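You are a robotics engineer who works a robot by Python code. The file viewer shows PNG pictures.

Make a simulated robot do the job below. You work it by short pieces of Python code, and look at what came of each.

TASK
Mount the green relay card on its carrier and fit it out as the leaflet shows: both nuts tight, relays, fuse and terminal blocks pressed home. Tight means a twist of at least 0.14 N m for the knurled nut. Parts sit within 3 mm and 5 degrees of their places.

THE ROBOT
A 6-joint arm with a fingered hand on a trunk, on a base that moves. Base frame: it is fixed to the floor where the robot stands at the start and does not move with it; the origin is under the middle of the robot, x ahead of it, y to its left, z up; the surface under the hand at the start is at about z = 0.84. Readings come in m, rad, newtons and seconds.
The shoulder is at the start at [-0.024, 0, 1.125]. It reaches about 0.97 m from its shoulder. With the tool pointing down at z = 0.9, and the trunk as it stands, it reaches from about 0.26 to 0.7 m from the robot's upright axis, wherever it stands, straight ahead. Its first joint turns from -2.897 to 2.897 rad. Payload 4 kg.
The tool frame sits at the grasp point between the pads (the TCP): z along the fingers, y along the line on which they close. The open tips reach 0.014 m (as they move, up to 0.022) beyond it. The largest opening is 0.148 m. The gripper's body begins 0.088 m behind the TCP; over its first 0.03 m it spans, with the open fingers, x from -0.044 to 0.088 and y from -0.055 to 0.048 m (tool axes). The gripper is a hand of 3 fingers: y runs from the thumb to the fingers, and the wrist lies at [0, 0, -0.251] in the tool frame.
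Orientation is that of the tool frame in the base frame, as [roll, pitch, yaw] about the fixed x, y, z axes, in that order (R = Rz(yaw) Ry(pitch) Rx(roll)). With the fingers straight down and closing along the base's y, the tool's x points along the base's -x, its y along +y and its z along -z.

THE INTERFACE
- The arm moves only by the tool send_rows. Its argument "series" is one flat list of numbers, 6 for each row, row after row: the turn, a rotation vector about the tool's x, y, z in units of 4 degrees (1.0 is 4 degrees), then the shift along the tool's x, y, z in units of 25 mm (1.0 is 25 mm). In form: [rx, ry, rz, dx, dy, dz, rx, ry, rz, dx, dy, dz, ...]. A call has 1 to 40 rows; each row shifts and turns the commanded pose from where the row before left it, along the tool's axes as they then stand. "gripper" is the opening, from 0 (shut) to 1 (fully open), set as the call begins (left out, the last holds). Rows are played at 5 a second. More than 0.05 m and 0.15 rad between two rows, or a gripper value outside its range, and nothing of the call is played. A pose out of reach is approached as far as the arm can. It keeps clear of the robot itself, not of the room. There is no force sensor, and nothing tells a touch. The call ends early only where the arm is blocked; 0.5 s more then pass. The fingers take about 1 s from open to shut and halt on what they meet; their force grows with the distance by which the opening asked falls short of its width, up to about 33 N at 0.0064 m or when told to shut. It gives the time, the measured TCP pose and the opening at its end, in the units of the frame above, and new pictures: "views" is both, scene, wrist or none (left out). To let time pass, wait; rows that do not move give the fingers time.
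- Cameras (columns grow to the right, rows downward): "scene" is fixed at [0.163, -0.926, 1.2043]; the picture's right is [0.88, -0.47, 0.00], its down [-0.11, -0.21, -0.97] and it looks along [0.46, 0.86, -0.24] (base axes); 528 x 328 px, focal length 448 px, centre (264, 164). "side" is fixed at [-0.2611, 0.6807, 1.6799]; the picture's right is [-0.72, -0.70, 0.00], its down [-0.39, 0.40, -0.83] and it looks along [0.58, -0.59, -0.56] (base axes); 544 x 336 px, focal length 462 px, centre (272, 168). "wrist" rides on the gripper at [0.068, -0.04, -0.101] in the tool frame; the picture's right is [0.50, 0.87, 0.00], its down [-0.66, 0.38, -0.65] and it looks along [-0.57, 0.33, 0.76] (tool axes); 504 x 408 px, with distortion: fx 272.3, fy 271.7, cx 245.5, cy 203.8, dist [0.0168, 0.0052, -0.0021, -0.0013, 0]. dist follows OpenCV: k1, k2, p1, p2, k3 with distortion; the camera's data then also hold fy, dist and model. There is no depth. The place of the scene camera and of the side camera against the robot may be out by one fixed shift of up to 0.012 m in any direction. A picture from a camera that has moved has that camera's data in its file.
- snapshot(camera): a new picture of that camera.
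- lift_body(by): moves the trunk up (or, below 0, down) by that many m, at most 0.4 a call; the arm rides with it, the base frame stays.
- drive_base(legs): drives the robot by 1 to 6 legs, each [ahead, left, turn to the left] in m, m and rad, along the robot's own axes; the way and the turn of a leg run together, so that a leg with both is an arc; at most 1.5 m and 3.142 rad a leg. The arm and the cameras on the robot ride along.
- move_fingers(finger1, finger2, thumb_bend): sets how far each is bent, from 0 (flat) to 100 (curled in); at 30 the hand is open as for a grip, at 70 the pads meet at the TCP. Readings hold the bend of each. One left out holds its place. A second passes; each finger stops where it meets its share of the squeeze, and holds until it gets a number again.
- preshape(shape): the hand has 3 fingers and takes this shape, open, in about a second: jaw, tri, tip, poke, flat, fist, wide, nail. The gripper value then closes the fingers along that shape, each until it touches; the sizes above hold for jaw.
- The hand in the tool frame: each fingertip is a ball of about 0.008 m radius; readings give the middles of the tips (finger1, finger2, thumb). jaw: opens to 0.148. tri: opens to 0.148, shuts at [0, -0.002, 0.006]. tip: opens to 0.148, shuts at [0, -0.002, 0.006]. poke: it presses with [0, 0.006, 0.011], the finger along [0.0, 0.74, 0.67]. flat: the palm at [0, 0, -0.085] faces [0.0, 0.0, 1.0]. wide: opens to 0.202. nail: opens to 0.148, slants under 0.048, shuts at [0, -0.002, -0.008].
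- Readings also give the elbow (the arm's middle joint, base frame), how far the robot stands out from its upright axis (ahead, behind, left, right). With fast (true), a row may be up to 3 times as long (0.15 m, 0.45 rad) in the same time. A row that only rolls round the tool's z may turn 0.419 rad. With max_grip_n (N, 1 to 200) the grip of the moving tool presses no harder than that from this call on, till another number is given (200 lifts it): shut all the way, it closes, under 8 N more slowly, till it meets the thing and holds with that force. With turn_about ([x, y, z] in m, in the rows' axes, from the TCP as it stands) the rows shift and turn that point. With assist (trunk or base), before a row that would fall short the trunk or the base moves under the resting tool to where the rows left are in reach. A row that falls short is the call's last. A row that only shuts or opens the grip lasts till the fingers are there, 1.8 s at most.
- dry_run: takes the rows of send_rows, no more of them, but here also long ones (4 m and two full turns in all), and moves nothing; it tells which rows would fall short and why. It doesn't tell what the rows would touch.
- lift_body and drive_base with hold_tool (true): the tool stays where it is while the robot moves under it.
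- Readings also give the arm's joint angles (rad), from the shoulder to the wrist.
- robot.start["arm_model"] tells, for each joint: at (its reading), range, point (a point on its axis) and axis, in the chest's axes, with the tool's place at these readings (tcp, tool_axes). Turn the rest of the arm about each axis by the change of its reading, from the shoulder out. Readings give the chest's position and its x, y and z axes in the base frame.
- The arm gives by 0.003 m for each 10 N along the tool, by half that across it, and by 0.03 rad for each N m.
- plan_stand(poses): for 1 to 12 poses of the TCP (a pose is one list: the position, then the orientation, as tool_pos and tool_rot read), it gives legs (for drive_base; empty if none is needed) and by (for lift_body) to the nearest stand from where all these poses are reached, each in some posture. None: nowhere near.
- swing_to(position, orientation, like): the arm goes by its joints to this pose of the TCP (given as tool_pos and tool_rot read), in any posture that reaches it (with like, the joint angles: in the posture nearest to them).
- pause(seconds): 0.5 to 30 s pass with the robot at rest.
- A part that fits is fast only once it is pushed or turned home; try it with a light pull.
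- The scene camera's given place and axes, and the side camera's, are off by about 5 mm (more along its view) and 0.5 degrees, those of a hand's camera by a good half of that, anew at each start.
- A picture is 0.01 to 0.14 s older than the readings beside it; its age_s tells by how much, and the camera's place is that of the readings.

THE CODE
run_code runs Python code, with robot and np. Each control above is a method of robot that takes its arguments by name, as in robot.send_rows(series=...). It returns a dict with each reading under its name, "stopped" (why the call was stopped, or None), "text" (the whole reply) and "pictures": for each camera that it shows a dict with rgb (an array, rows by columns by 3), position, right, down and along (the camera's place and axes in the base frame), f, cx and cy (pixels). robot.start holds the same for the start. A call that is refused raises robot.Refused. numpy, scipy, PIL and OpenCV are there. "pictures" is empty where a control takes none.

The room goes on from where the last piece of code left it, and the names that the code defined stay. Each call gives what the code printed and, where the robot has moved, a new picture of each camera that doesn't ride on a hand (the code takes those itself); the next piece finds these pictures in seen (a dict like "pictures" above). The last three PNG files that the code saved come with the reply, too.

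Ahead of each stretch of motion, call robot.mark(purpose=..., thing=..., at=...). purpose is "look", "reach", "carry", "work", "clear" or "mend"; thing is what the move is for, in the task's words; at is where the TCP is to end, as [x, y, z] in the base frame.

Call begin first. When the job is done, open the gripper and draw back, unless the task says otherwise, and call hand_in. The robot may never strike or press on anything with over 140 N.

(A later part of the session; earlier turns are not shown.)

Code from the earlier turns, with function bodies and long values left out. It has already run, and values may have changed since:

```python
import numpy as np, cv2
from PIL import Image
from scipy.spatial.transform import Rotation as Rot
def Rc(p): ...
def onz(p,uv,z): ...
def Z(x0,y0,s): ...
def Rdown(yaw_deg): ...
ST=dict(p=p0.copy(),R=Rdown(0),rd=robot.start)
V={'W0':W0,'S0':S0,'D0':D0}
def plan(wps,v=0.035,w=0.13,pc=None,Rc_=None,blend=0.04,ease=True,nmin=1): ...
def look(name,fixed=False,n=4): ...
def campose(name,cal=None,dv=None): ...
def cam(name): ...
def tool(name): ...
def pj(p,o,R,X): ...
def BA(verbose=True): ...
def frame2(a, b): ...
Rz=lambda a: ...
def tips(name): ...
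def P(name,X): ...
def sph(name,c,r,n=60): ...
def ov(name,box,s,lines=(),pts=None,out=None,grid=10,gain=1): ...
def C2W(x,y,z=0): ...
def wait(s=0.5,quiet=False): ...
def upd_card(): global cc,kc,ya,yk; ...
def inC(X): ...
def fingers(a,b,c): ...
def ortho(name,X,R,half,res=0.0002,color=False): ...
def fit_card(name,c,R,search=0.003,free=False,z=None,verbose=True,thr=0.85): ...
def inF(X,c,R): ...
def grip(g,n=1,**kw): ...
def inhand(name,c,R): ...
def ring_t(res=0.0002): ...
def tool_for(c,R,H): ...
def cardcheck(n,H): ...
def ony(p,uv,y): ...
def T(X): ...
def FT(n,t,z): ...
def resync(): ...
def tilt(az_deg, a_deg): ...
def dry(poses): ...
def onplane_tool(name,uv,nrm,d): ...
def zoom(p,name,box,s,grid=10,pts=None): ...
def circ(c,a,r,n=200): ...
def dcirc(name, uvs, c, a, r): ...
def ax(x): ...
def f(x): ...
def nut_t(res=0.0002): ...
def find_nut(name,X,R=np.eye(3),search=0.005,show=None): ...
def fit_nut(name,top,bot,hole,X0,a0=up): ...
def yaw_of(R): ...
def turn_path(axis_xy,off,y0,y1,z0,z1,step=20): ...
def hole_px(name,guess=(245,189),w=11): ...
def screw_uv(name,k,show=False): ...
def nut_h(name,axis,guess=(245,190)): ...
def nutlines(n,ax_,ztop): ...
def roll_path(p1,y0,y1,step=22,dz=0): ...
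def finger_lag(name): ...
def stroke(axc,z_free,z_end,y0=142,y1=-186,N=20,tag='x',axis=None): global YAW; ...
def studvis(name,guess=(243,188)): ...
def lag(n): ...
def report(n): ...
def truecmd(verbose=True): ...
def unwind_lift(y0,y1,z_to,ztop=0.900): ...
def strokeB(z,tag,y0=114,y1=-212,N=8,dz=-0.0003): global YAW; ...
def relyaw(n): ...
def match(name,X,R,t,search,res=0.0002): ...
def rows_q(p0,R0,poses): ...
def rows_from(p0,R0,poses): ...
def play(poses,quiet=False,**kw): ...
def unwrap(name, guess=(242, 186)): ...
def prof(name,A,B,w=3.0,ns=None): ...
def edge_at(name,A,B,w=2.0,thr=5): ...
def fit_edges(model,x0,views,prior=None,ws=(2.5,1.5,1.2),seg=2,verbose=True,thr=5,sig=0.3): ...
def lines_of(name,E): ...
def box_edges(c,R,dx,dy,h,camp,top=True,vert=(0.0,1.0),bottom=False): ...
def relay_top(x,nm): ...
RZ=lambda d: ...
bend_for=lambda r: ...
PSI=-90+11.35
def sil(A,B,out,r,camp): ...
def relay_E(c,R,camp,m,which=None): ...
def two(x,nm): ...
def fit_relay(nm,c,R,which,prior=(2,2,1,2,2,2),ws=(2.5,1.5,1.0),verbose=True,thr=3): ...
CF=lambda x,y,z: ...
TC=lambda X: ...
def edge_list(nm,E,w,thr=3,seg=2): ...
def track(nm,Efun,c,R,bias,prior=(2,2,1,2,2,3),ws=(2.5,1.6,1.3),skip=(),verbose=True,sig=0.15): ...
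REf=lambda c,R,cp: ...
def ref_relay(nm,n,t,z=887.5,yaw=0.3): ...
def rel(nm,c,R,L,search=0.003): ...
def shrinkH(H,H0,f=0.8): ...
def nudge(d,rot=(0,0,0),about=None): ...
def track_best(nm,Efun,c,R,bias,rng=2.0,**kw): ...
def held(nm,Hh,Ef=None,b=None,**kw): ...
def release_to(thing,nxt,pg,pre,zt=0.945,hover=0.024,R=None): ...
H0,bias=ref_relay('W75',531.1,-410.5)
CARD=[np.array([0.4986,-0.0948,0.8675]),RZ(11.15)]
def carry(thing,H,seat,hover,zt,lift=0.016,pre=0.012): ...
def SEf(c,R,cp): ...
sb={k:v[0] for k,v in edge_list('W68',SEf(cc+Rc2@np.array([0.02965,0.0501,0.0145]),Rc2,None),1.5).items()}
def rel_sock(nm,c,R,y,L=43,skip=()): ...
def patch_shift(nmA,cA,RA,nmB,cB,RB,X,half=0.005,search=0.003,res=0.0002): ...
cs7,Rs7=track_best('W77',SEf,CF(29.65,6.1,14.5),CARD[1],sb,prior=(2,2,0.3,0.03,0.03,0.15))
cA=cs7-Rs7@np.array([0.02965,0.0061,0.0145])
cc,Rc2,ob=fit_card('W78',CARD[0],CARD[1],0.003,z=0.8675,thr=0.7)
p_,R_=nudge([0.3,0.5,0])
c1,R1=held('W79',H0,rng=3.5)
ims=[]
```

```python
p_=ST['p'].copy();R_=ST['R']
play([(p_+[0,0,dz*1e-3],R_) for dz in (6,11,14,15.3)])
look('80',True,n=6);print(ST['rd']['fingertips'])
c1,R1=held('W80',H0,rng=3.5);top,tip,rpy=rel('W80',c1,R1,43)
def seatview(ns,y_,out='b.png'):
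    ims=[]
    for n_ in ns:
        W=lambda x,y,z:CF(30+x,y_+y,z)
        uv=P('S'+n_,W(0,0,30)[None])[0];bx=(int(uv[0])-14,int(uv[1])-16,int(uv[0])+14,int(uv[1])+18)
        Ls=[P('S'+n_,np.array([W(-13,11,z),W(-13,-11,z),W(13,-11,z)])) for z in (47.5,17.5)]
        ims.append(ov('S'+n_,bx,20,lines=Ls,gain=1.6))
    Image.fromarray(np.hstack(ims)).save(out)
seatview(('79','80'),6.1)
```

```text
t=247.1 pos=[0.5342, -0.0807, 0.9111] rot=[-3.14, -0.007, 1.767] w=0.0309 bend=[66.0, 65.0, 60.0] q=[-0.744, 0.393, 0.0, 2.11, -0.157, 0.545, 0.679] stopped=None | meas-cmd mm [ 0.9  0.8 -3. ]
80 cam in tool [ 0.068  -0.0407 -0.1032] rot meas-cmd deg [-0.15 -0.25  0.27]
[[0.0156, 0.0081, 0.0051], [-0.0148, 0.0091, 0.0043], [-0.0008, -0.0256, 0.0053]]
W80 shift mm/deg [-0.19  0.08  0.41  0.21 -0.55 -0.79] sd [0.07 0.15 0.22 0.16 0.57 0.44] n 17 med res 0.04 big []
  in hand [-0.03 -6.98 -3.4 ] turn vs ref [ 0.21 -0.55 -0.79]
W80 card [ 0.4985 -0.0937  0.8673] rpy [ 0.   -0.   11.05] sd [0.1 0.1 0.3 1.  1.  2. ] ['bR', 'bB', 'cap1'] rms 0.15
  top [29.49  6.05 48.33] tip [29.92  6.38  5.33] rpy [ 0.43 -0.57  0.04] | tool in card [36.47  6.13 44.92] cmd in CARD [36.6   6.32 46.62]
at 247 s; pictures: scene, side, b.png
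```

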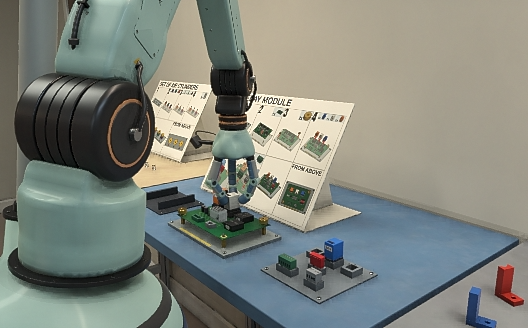

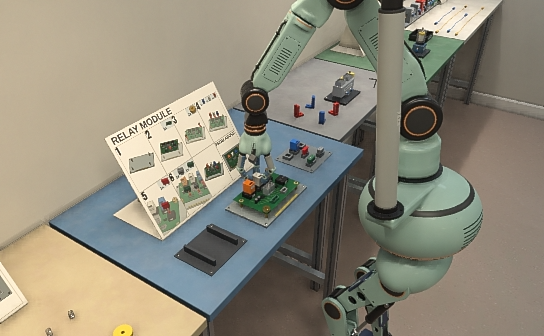

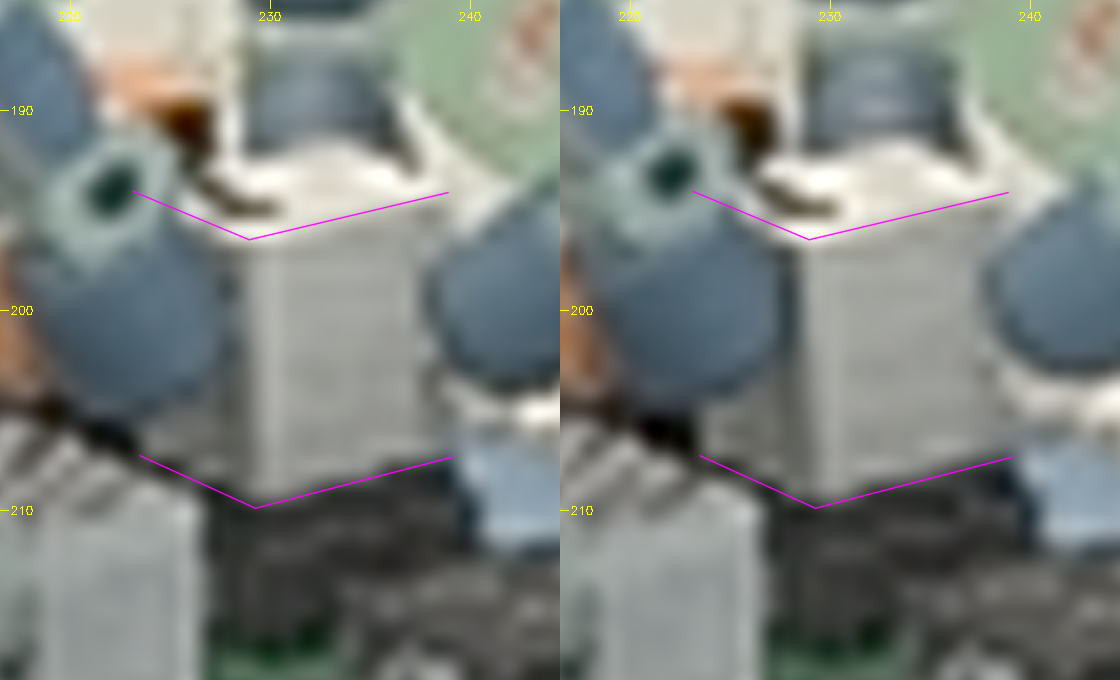

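```python
def release_to(thing,nxt,pg,pre,zt=0.945,hover=0.024,R=None,down=False):
    p_=ST['p'].copy()
    robot.mark(purpose="clear",thing=thing,at=[float(p_[0]),float(p_[1]),zt])
    fingers(*[bend_for(r_) for r_ in pre])
    robot.mark(purpose="reach",thing=nxt,at=list(map(float,pg)))
    R=Rdown(PSI) if R is None else R
    d=pg-p_;d[2]=0;d/=np.linalg.norm(d)
    path=plan([(np.r_[p_[:2],zt+0.008],None),(np.r_[pg[:2],zt-0.005]-d*0.012,R),(pg+[0,0,hover],R)],v=0.04,blend=0.015)
    if down: path+=[(pg+[0,0,hover*f_],R) for f_ in (0.75,0.4,0.12,0)]
    return play(path)
pg=FT(539.8,-452.0,885.6)
release_to("white relay","blue relay",pg,(21.5,21.5,30.5),down=True)
look('81',True,n=6)
H0,bias=ref_relay('W81',531.2,-452.4);print(T(tool('W81')[0]),H0[0])
t_,Rt2=tool('W81')
ov('W81',(0,0,504,408),3,lines=lines_of('W81',REf(t_+Rt2@H0[0],Rt2@H0[1],cam('W81')['position'])),out='a.png',grid=20)
```

```text
t=248.2 pos=[0.5325, -0.0815, 0.9131] rot=[-3.141, -0.006, 1.765] w=0.0335 bend=[62.0, 62.0, 57.0] q=[-0.744, 0.389, 0.0, 2.112, -0.155, 0.548, 0.677] stopped=None 
 tips [[0.0199, 0.012, 0.0063], [-0.0204, 0.0121, 0.0062], [0.0004, -0.0319, 0.0065]] | meas-cmd mm [-0.8  0.  -1. ]
t=251.7 pos=[0.6182, -0.3377, 0.8853] rot=[-3.141, -0.003, 1.765] w=0.0327 bend=[62.0, 62.0, 57.0] q=[-0.065, 0.389, 0.0, 2.19, -0.014, 0.433, -0.117] stopped=None | meas-cmd mm [-0.  -0.8 -0.3]
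81 cam in tool [ 0.0675 -0.0415 -0.1014] rot meas-cmd deg [ 0.    0.11 -0.31]
x [ 0.49 -0.26  0.01 -0.    0.   -0.05] sd [0.07 0.07 0.05 0.02 0.02 0.27] n 20 rms 0.31
   W81 top (table) [ 531.7 -452.7  887.5] rpy vs table [-0.    0.    0.25] big res [('back', -0.58), ('back', -0.61), ('topL', -0.49)]
[ 538.7 -452.7  885.2] [ 0.0001 -0.0071 -0.0023]
at 252 s; pictures: scene, side, a.png
```

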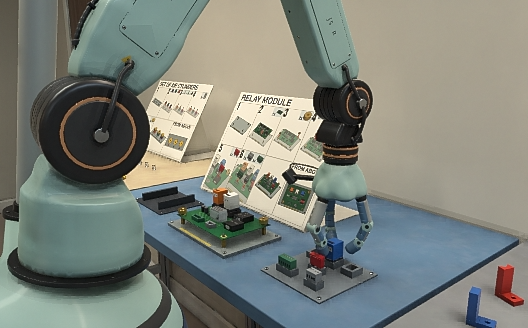

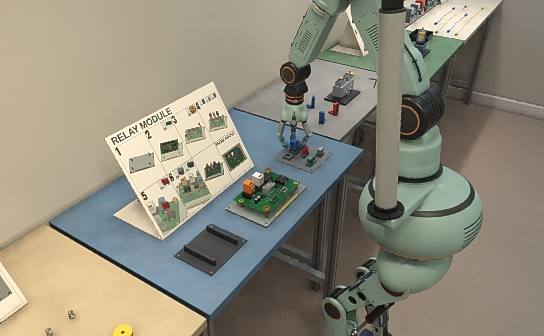

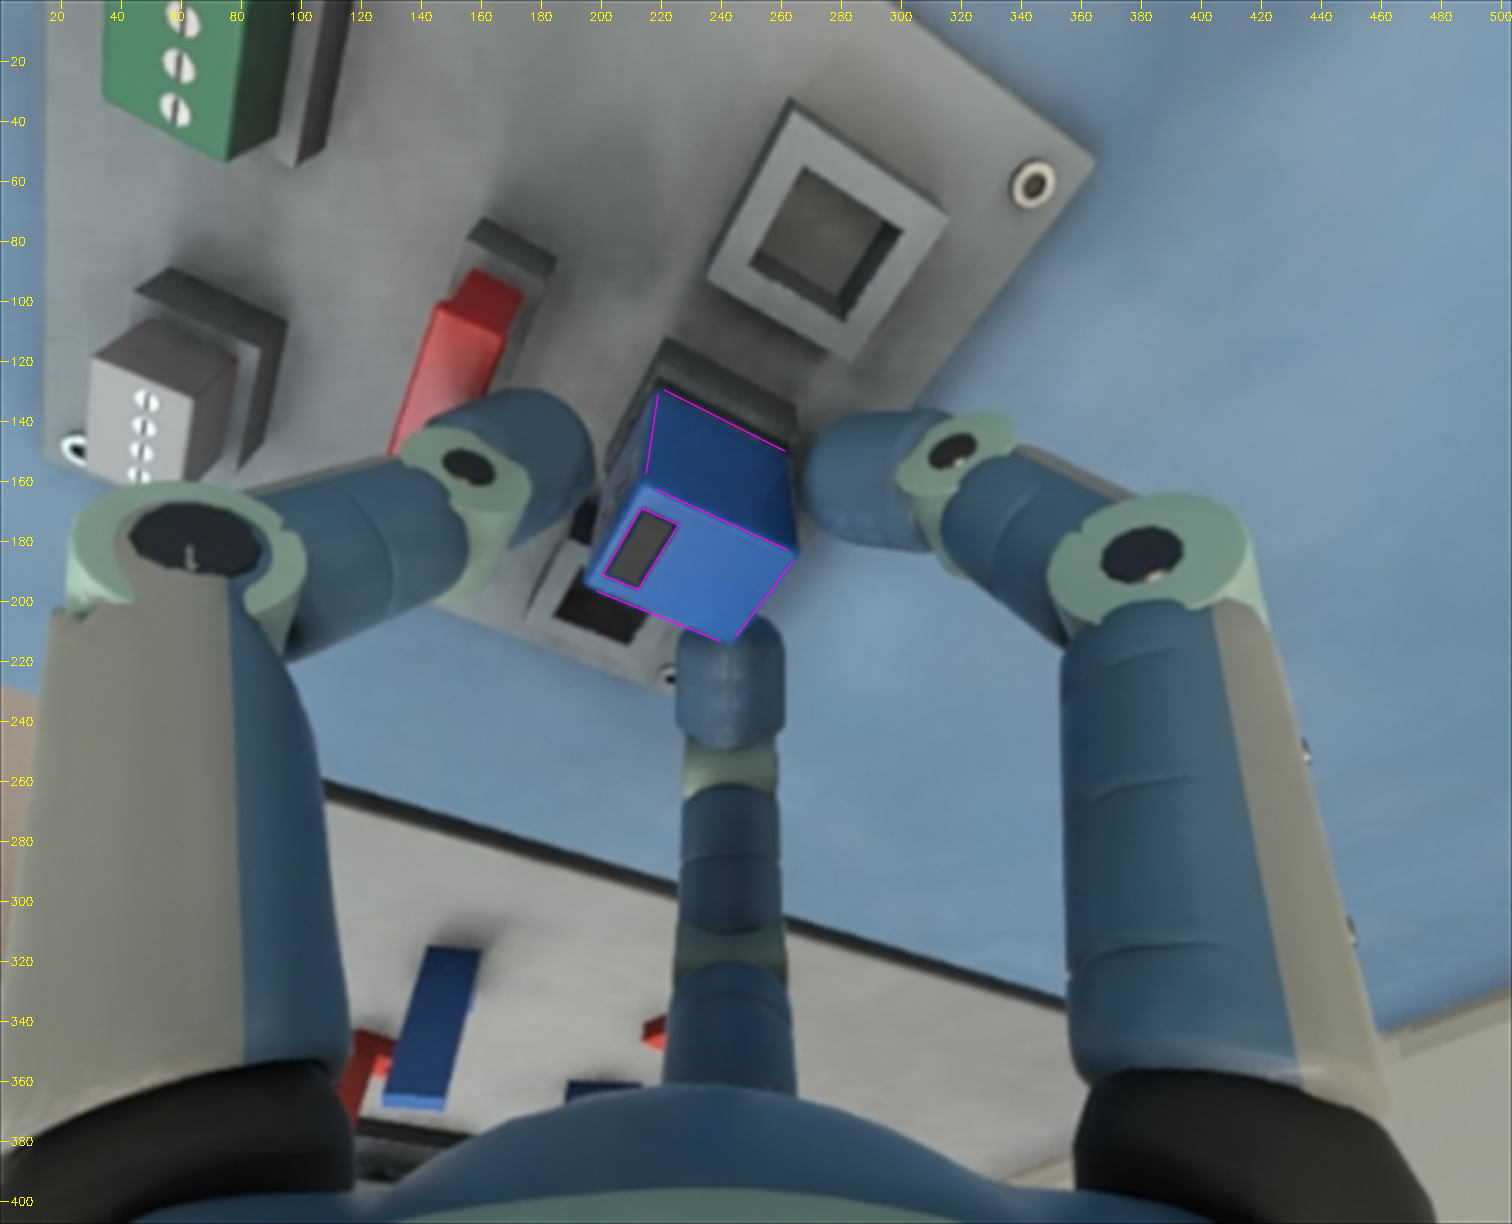

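```python
play([(ST['p']+FT(0.9,0,0),ST['R'])],gripper=0.0,max_grip_n=6)
grip(0.0,max_grip_n=22)
look('82',n=6)
c1,R1=held('W82',H0,rng=3.5)
H=shrinkH(inhand('W82',c1,R1),H0,0.7)
dev=np.degrees(np.linalg.norm(Rot.from_matrix(H0[1].T@H[1]).as_rotvec()))
if dev<2.5 and np.linalg.norm(H[0]-H0[0])<0.003:
    carry("blue relay",H,(29.9,-37.9,48.2),0.0145,0.956)
    look('83',True,n=6)
    c1,R1=held('W83',H0,rng=3.5);top,tip,rpy=rel('W83',c1,R1,43);top,tip,rpy,cs,Rs=rel_sock('W83',c1,R1,-37.9)
    ov('W83',(130,30,330,230),5,lines=lines_of('W83',REf(c1,R1,cam('W83')['position'])+SEf(cs,Rs,None)),out='a.png',gain=1.4)
    cc,Rc2,_=fit_card('W68',CARD[0],CARD[1],0.003,z=0.8675,thr=0.8)
    a=ortho('W68',cc+Rc2@np.array([0.02965,0.0501,0.0145]),Rc2,0.022,0.0001,True);b=ortho('W83',cs,Rs,0.022,0.0001,True)
    im=np.hstack([a,b,(a+b)/2]);Image.fromarray(np.uint8(np.clip(255*(np.clip(im,0,255)/255)**0.6,0,255))[::-1]).save('b.png')
```

```text
t=252.3 pos=[0.6184, -0.337, 0.8856] rot=[-3.141, -0.003, 1.765] w=0.0276 bend=[64.0, 64.0, 60.0] q=[-0.066, 0.391, 0.0, 2.187, -0.014, 0.435, -0.115] stopped=None | meas-cmd mm [-0.7 -0.3  0. ]
t=253.0 pos=[0.6183, -0.3371, 0.8851] rot=[-3.141, -0.003, 1.765] w=0.0309 bend=[65.0, 65.0, 60.0] q=[-0.066, 0.391, 0.0, 2.189, -0.014, 0.435, -0.115] stopped=None 
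 tips [[0.0145, 0.0092, 0.0049], [-0.0147, 0.0084, 0.0048], [-0.0001, -0.0264, 0.0048]] | meas-cmd mm [-0.8 -0.4 -0.5]
82 cam in tool [ 0.0677 -0.0408 -0.1011] rot meas-cmd deg [ 0.04  0.17 -0.24]
W82 shift mm/deg [-0.08  0.28  0.76 -0.11 -0.88 -0.82] sd [0.07 0.17 0.23 0.16 0.52 0.4 ] n 16 med res 0.02 big []
  in hand [-0.5  -7.82 -3.35] turn vs ref [-0.11 -0.88 -0.82]
[(46.15, -93.93, 88.5), (40.66, -57.78, 88.5), (37.92, -39.7, 77.65), (37.56, -37.37, 65.26), (37.56, -37.37, 61.26), (37.56, -37.37, 59.26)]
t=256.4 pos=[0.5421, -0.1239, 0.9267] rot=[-3.129, -0.001, 1.765] w=0.0312 bend=[66.0, 65.0, 60.0] q=[-0.649, 0.326, 0.0, 2.161, -0.136, 0.567, 0.567] stopped=None | meas-cmd mm [-0.6  0.3 -0.1]
83 cam in tool [ 0.0678 -0.0401 -0.1013] rot meas-cmd deg [-0.17  0.06 -0.15]
W83 shift mm/deg [-0.15  0.23  0.8   0.18 -1.1  -1.32] sd [0.09 0.22 0.31 0.25 0.56 0.42] n 16 med res 0.03 big []
  in hand [-0.55 -7.89 -3.39] turn vs ref [ 0.18 -1.1  -1.32]
W83 card [ 0.4978 -0.0938  0.8675] rpy [-0.    0.   11.28] sd [0.3 0.4 0.5 1.  1.  4.5] ['hFR', 'fL'] rms 0.01
  top [ 29.47 -39.07  62.5 ] tip [ 29.76 -39.01  19.5 ] rpy [ 0.08 -0.38 -1.  ] | tool in card [ 37.32 -38.54  59.01] cmd in CARD [ 37.59 -37.35  59.25]
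W83 shift mm/deg [ 0.24  0.16 -0.13  0.    0.    0.02] sd [0.12 0.15 0.35 0.03 0.03 0.15] n 10 med res 0.1 big [((0, 1), 0.53), ((1, 1), -2.24)]
  top [ 29.5  -38.45  63.32] tip [ 29.79 -38.39  20.32] rpy [ 0.08 -0.38 -0.89] | tool [ 37.34 -37.91  59.83] cmd [ 37.59 -37.35  59.25]
W68 card [ 0.499  -0.0947  0.8678] rpy [ 0.01 -0.01 11.17] sd [0.1 0.2 0.2 1.  1.  1.3] ['hBL', 'fR', 'bR', 'bL', 'bB', 'cap1', 'cap2'] rms 0.17
at 256 s; pictures: scene, side, a.png, b.png
```

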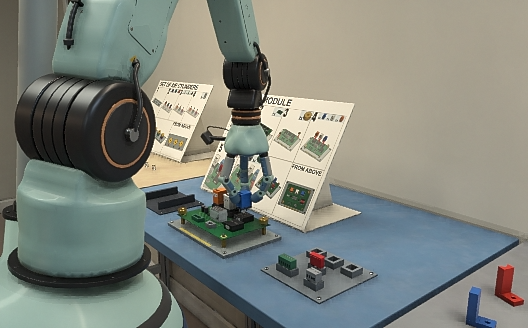

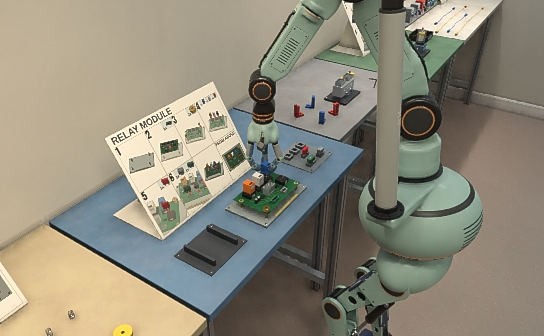

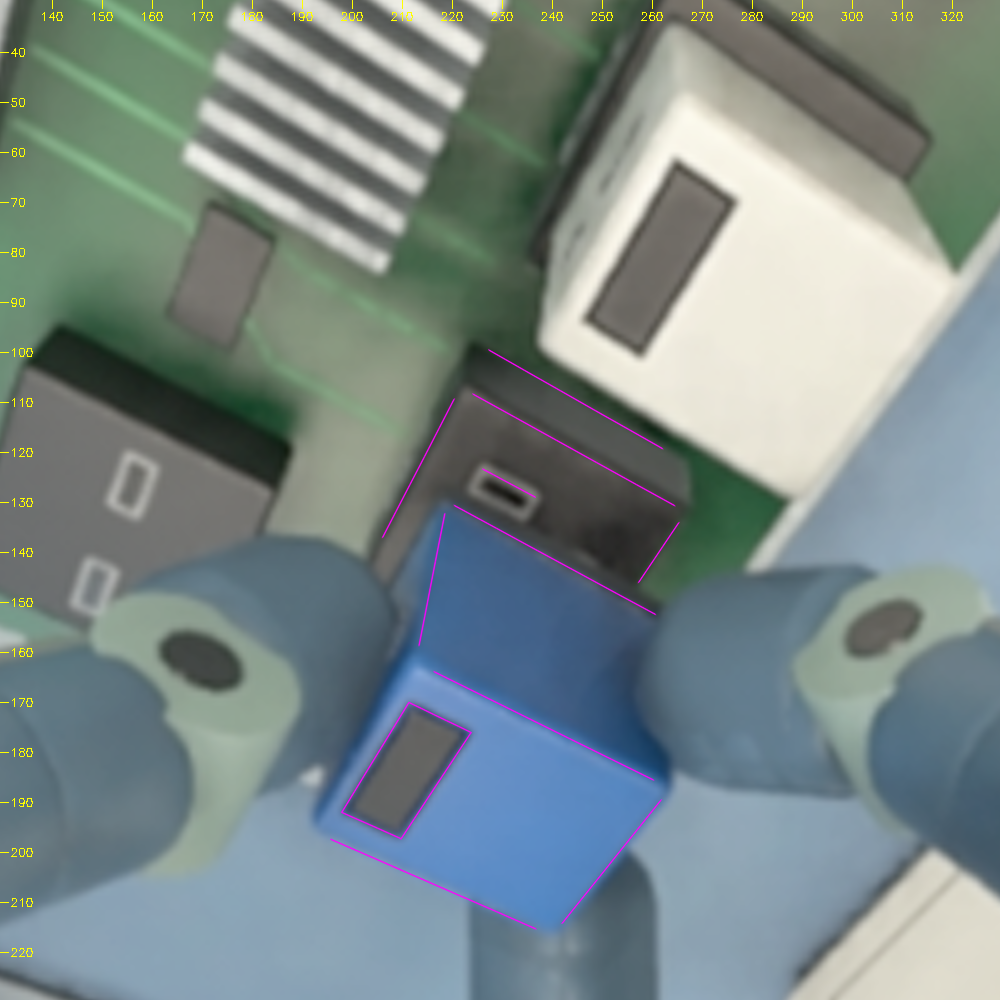

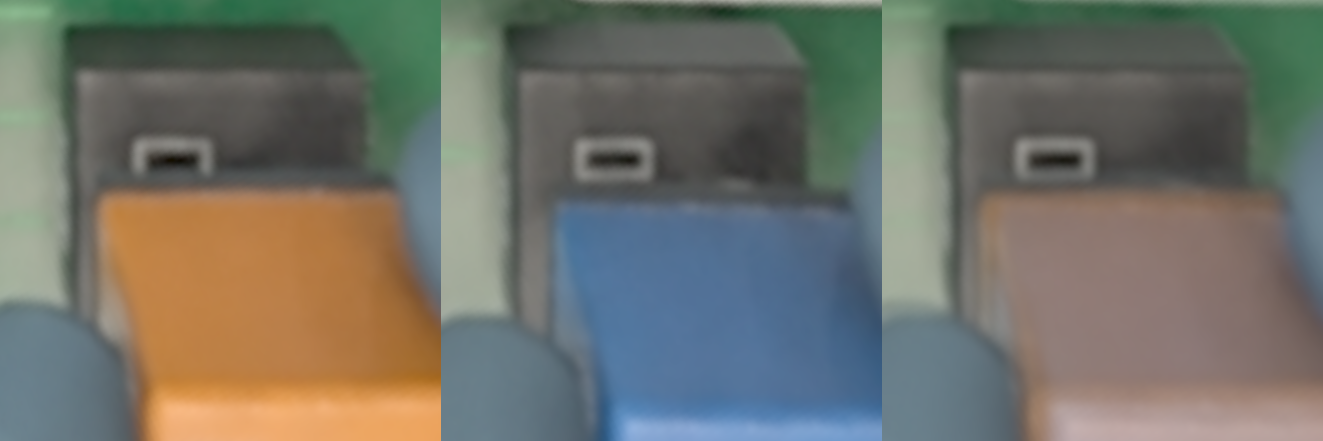

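```python
robot.mark(purpose="work",thing="blue relay",at=list(map(float,CF(37.5,-37.5,44.5))))
p_,R_=nudge([0.25,0.7,0],(0,0,1.0),c1)
r=play([(p_-[0,0,dz*1e-3],R_) for dz in (1,3,5.5,8,11,13)])
look('84',True,n=6);print(ST['rd']['fingertips'])
c1,R1=held('W84',H0,rng=3.5);top,tip,rpy=rel('W84',c1,R1,43)
cA=cs-Rs@np.array([0.02965,-0.0379,0.0145])
for X in ([2,-13,24],[21.5,6,47.5],[15.5,-24,14.5],[-12,-52.3,14.5]): print(X,patch_shift('W83',cA,Rs,'W84',cA,Rs,X))
print(np.round(Rs.T@(c1-cA)*1e3,2),np.round(Rs.T@(c1+R1@[0,0,-0.043]-cA)*1e3,2))
ov('W84',(150,60,320,230),6,lines=lines_of('W84',REf(c1,R1,cam('W84')['position'])),out='a.png',gain=1.4)
```

```text
t=257.9 pos=[0.5418, -0.1234, 0.9171] rot=[-3.129, 0.0, 1.782] w=0.0311 bend=[66.0, 65.0, 60.0] q=[-0.649, 0.351, 0.0, 2.161, -0.143, 0.543, 0.559] stopped=None | meas-cmd mm [-1.  -0.1  3.3]
84 cam in tool [ 0.0687 -0.0388 -0.1014] rot meas-cmd deg [-0.18 -0.08 -0.13]
[[0.0145, 0.0092, 0.0049], [-0.0147, 0.0081, 0.0052], [0.0001, -0.0251, 0.0053]]
W84 shift mm/deg [-0.22  0.46  0.91 -0.07 -1.07 -1.38] sd [0.09 0.2  0.28 0.23 0.54 0.43] n 16 med res 0.03 big []
  in hand [-0.64 -7.78 -3.83] turn vs ref [-0.07 -1.07 -1.38]
W84 card [ 0.4985 -0.0939  0.8679] rpy [-0.01  0.01 11.17] sd [0.3 0.5 0.6 1.  1.  4.6] ['hFR', 'fL'] rms 0.1
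  top [ 29.84 -38.38  53.16] tip [ 30.14 -38.53  10.16] rpy [-0.21 -0.4   0.  ] | tool in card [ 37.56 -37.62  49.24] cmd in CARD [ 37.84 -36.5   46.25]
[2, -13, 24] (array([ 0.75, -0.21]), 0.98)
[21.5, 6, 47.5] (array([0.99, 1.04]), 1.0)
[15.5, -24, 14.5] (array([ 0.73, -0.18]), 0.98)
[-12, -52.3, 14.5] (array([ 0.6, -0.4]), 0.99)
[ 30.48 -38.02  54.33] [ 30.77 -38.18  11.34]
at 258 s; pictures: scene, side, a.png
```

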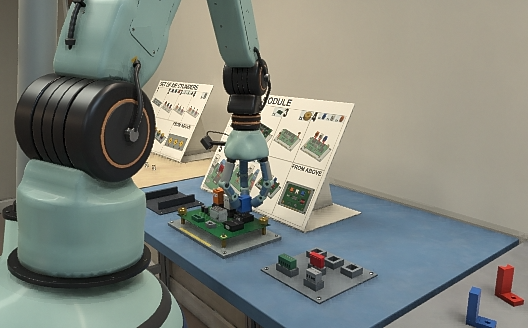

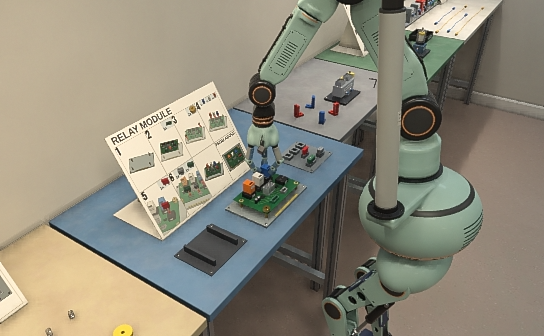

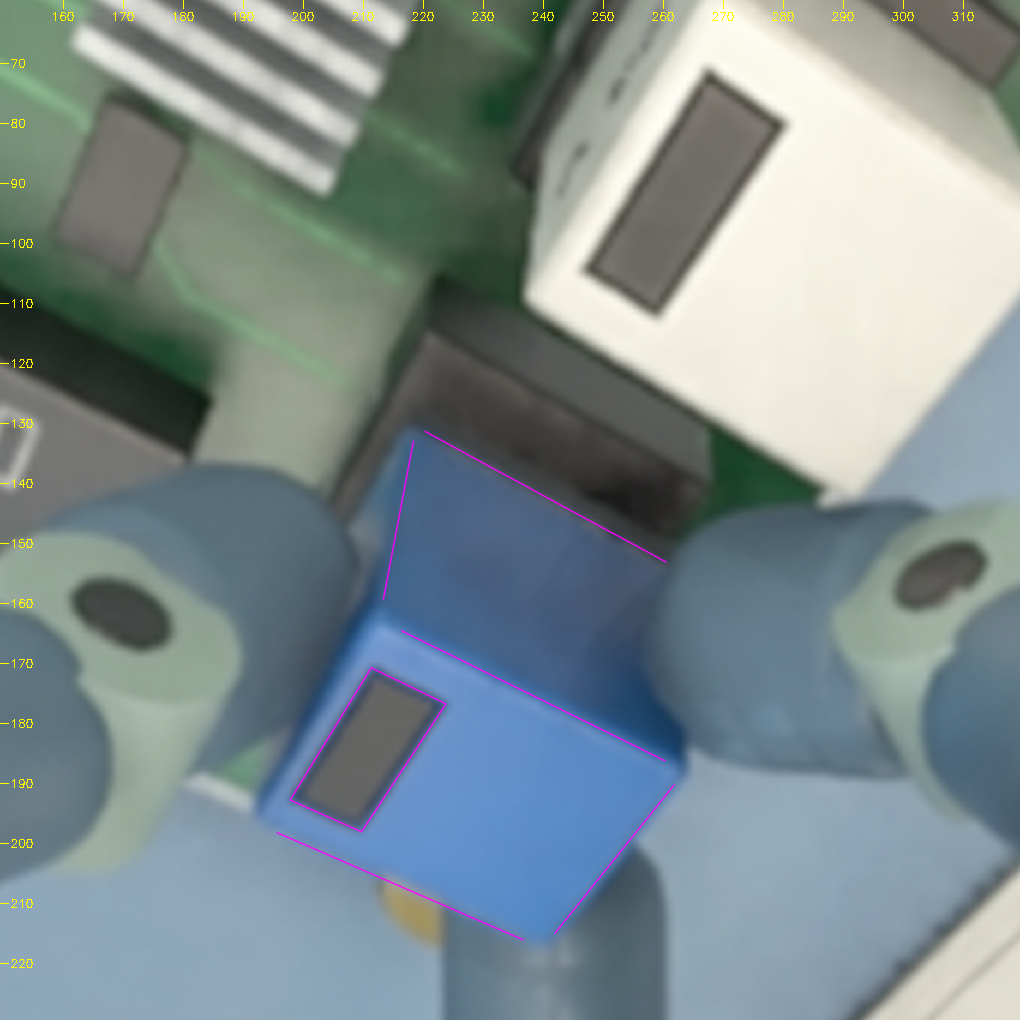

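```python
p_,R_=nudge([-0.2,-0.1,0])
r=play([(p_-[0,0,dz*1e-3],R_) for dz in (1,3.5,6,8.5,11,13.5,15.2)],gripper=0.0,max_grip_n=26)
look('85',True,n=6);print(ST['rd']['fingertips'])
c1,R1=held('W85',H0,rng=3.5);top,tip,rpy=rel('W85',c1,R1,43)
ov('W85',(150,60,320,230),6,lines=lines_of('W85',REf(c1,R1,cam('W85')['position'])),out='a.png',gain=1.4)
seatview(('84','85'),-37.9)
```

```text
t=259.6 pos=[0.5424, -0.124, 0.9094] rot=[-3.132, -0.002, 1.784] w=0.0333 bend=[66.0, 66.0, 59.0] q=[-0.649, 0.372, 0.0, 2.161, -0.148, 0.52, 0.562] stopped=None | meas-cmd mm [-0.2 -0.6 10.8]
85 cam in tool [ 0.0687 -0.04   -0.1008] rot meas-cmd deg [-0.12 -0.18 -0.07]
[[0.0135, 0.009, 0.0046], [-0.0149, 0.0091, 0.0047], [0.0002, -0.025, 0.004]]
W85 shift mm/deg [-0.62  1.34  1.97  0.13 -0.53 -1.24] sd [0.08 0.18 0.25 0.18 0.54 0.44] n 16 med res 0.05 big []
  in hand [-0.75 -7.62 -5.87] turn vs ref [ 0.13 -0.53 -1.24]
W85 card [ 0.4981 -0.0945  0.8675] rpy [-0.    0.   11.15] sd [0.2 0.5 0.6 1.  1.  0. ] ['hFR'] rms 0.0
  top [ 29.95 -38.34  47.52] tip [ 29.94 -38.28   4.52] rpy [0.08 0.01 0.29] | tool in card [ 37.49 -37.45  41.57] cmd in CARD [ 37.67 -36.56  31.05]
at 260 s; pictures: scene, side, a.png, b.png
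```

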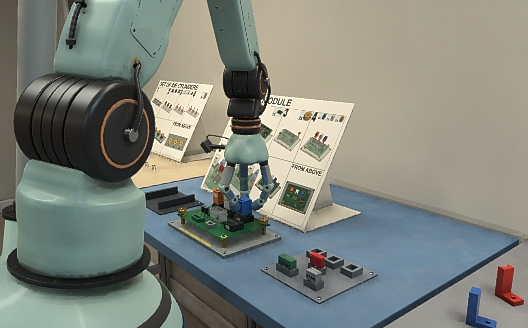

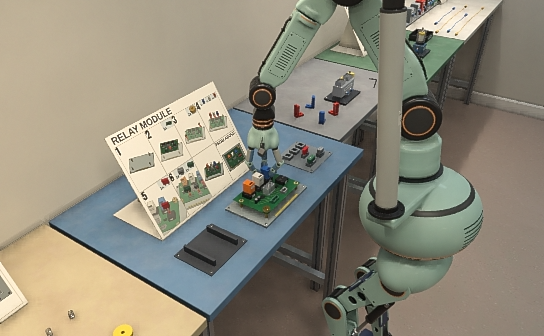

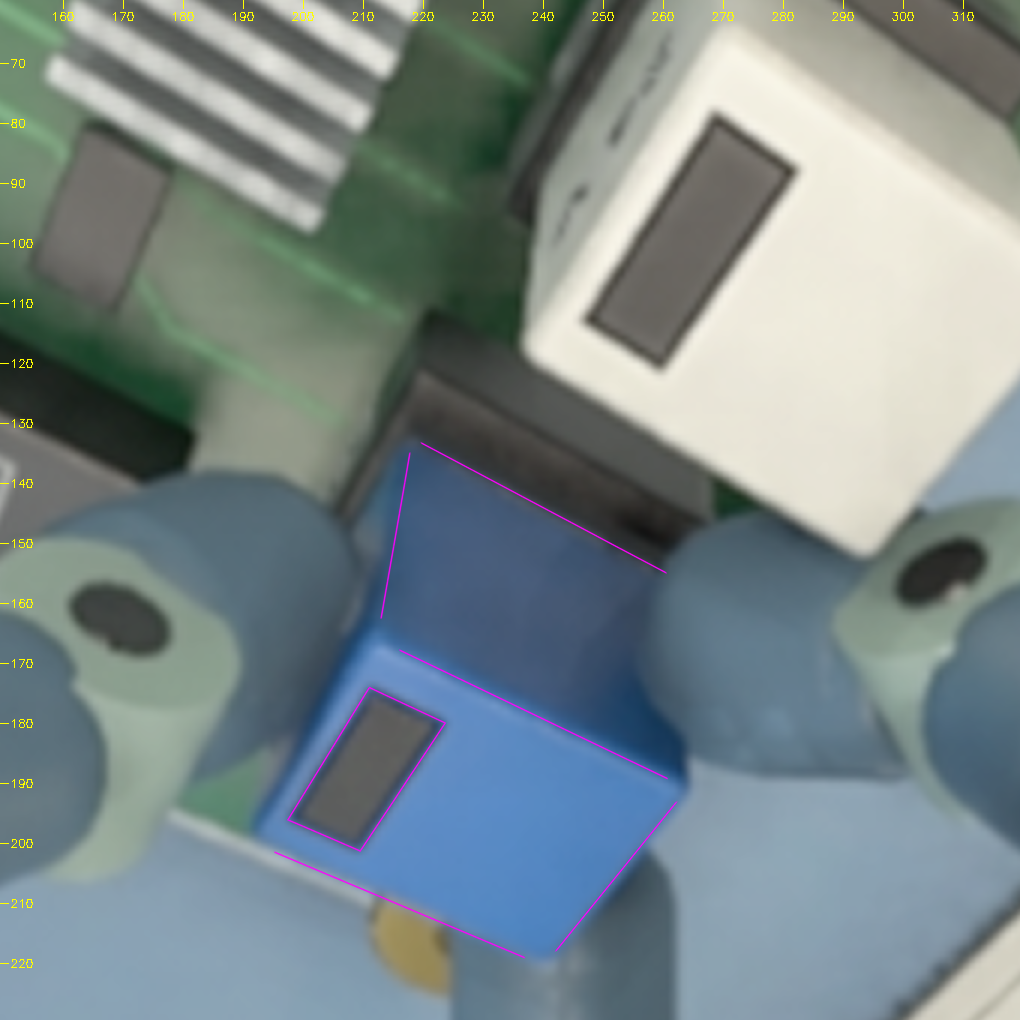

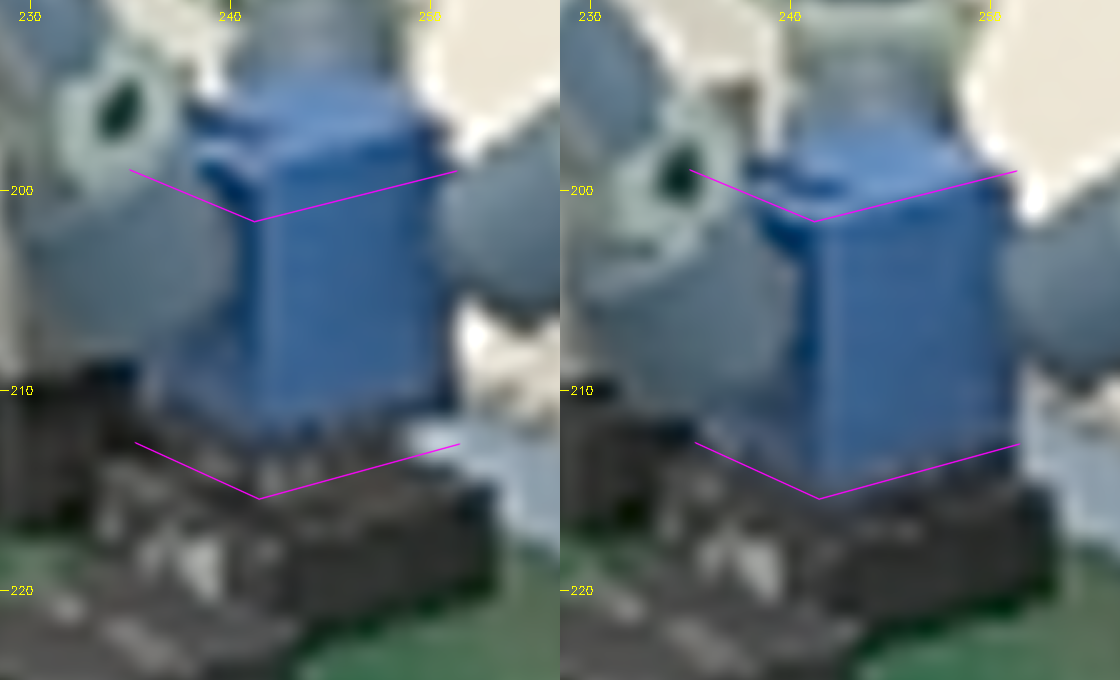

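```python
p_=ST['p'].copy();R_=ST['R']
play([(p_+[0,0,dz*1e-3],R_) for dz in (6,11,13.5,14.6)])
look('86',True,n=6);print(ST['rd']['fingertips'])
c1,R1=held('W86',H0,rng=3.5);top,tip,rpy=rel('W86',c1,R1,43)
seatview(('85','86'),-37.9)
Z3=Z(0,0,3)
print('fuse',[T(onz(cam('W81'),Z3(*q),0.873)) for q in [(438,302),(505,337)]],[T(onz(cam('W64'),Z3(*q),0.873)) for q in [(502,148),(566,183)]])
print('grey',[T(onz(cam('W81'),Z3(*q),0.869)) for q in [(93,357),(194,398)]],[T(onz(cam('W64'),Z3(*q),0.869)) for q in [(196,18),(301,76),(276,216),(183,170)]])
print('green',[T(onz(cam('W81'),Z3(*q),0.869)) for q in [(103,97),(228,162)]])
Image.fromarray(np.hstack([ov('W81',(10,0,200,170),5,gain=1.3),ov('W64',(35,0,215,170),5,gain=1.3)])).save('a.png')
zoom(V['S86'],'c.png',(270,240,335,298),18)
```

```text
t=260.7 pos=[0.5428, -0.1247, 0.9116] rot=[-3.129, 0.001, 1.783] w=0.0325 bend=[66.0, 65.0, 59.0] q=[-0.651, 0.361, 0.0, 2.166, -0.15, 0.527, 0.565] stopped=None | meas-cmd mm [ 0.2 -1.3 -1.6]
86 cam in tool [ 0.069  -0.0406 -0.1007] rot meas-cmd deg [-0.23 -0.09 -0.05]
[[0.0146, 0.009, 0.0046], [-0.0153, 0.0095, 0.0053], [0.0002, -0.025, 0.004]]
W86 shift mm/deg [-0.19  0.46  1.03  0.06 -0.61 -1.24] sd [0.09 0.21 0.31 0.21 0.61 0.46] n 16 med res 0.05 big [((1, 0), 0.97)]
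  in hand [-0.64 -7.74 -3.95] turn vs ref [ 0.06 -0.61 -1.24]
W86 card [ 0.4978 -0.0944  0.8679] rpy [-0.01  0.01 11.32] sd [0.3 0.5 0.6 1.  1.  4.5] ['hFR', 'fL'] rms 0.09
  top [ 29.84 -38.53  47.47] tip [ 29.82 -38.63   4.47] rpy [-0.12  0.04  0.11] | tool in card [ 37.53 -37.78  43.43] cmd in CARD [ 37.63 -36.61  45.65]
fuse [array([ 484.9, -438.3,  873. ]), array([ 494.4, -438.4,  873. ])] [array([ 484.7, -465.5,  873. ]), array([ 494.6, -465.1,  873. ])]
grey [array([ 443.2, -473.4,  869. ]), array([ 456.5, -473.1,  869. ])] [array([ 442.7, -472.9,  869. ]), array([ 456.3, -472.5,  869. ]), array([ 456.3, -494.2,  869. ]), array([ 443. , -494.5,  869. ])]
green [array([ 443.1, -436.1,  869. ]), array([ 456.7, -436.1,  869. ])]
at 261 s; pictures: scene, side, b.png, a.png, c.png
```

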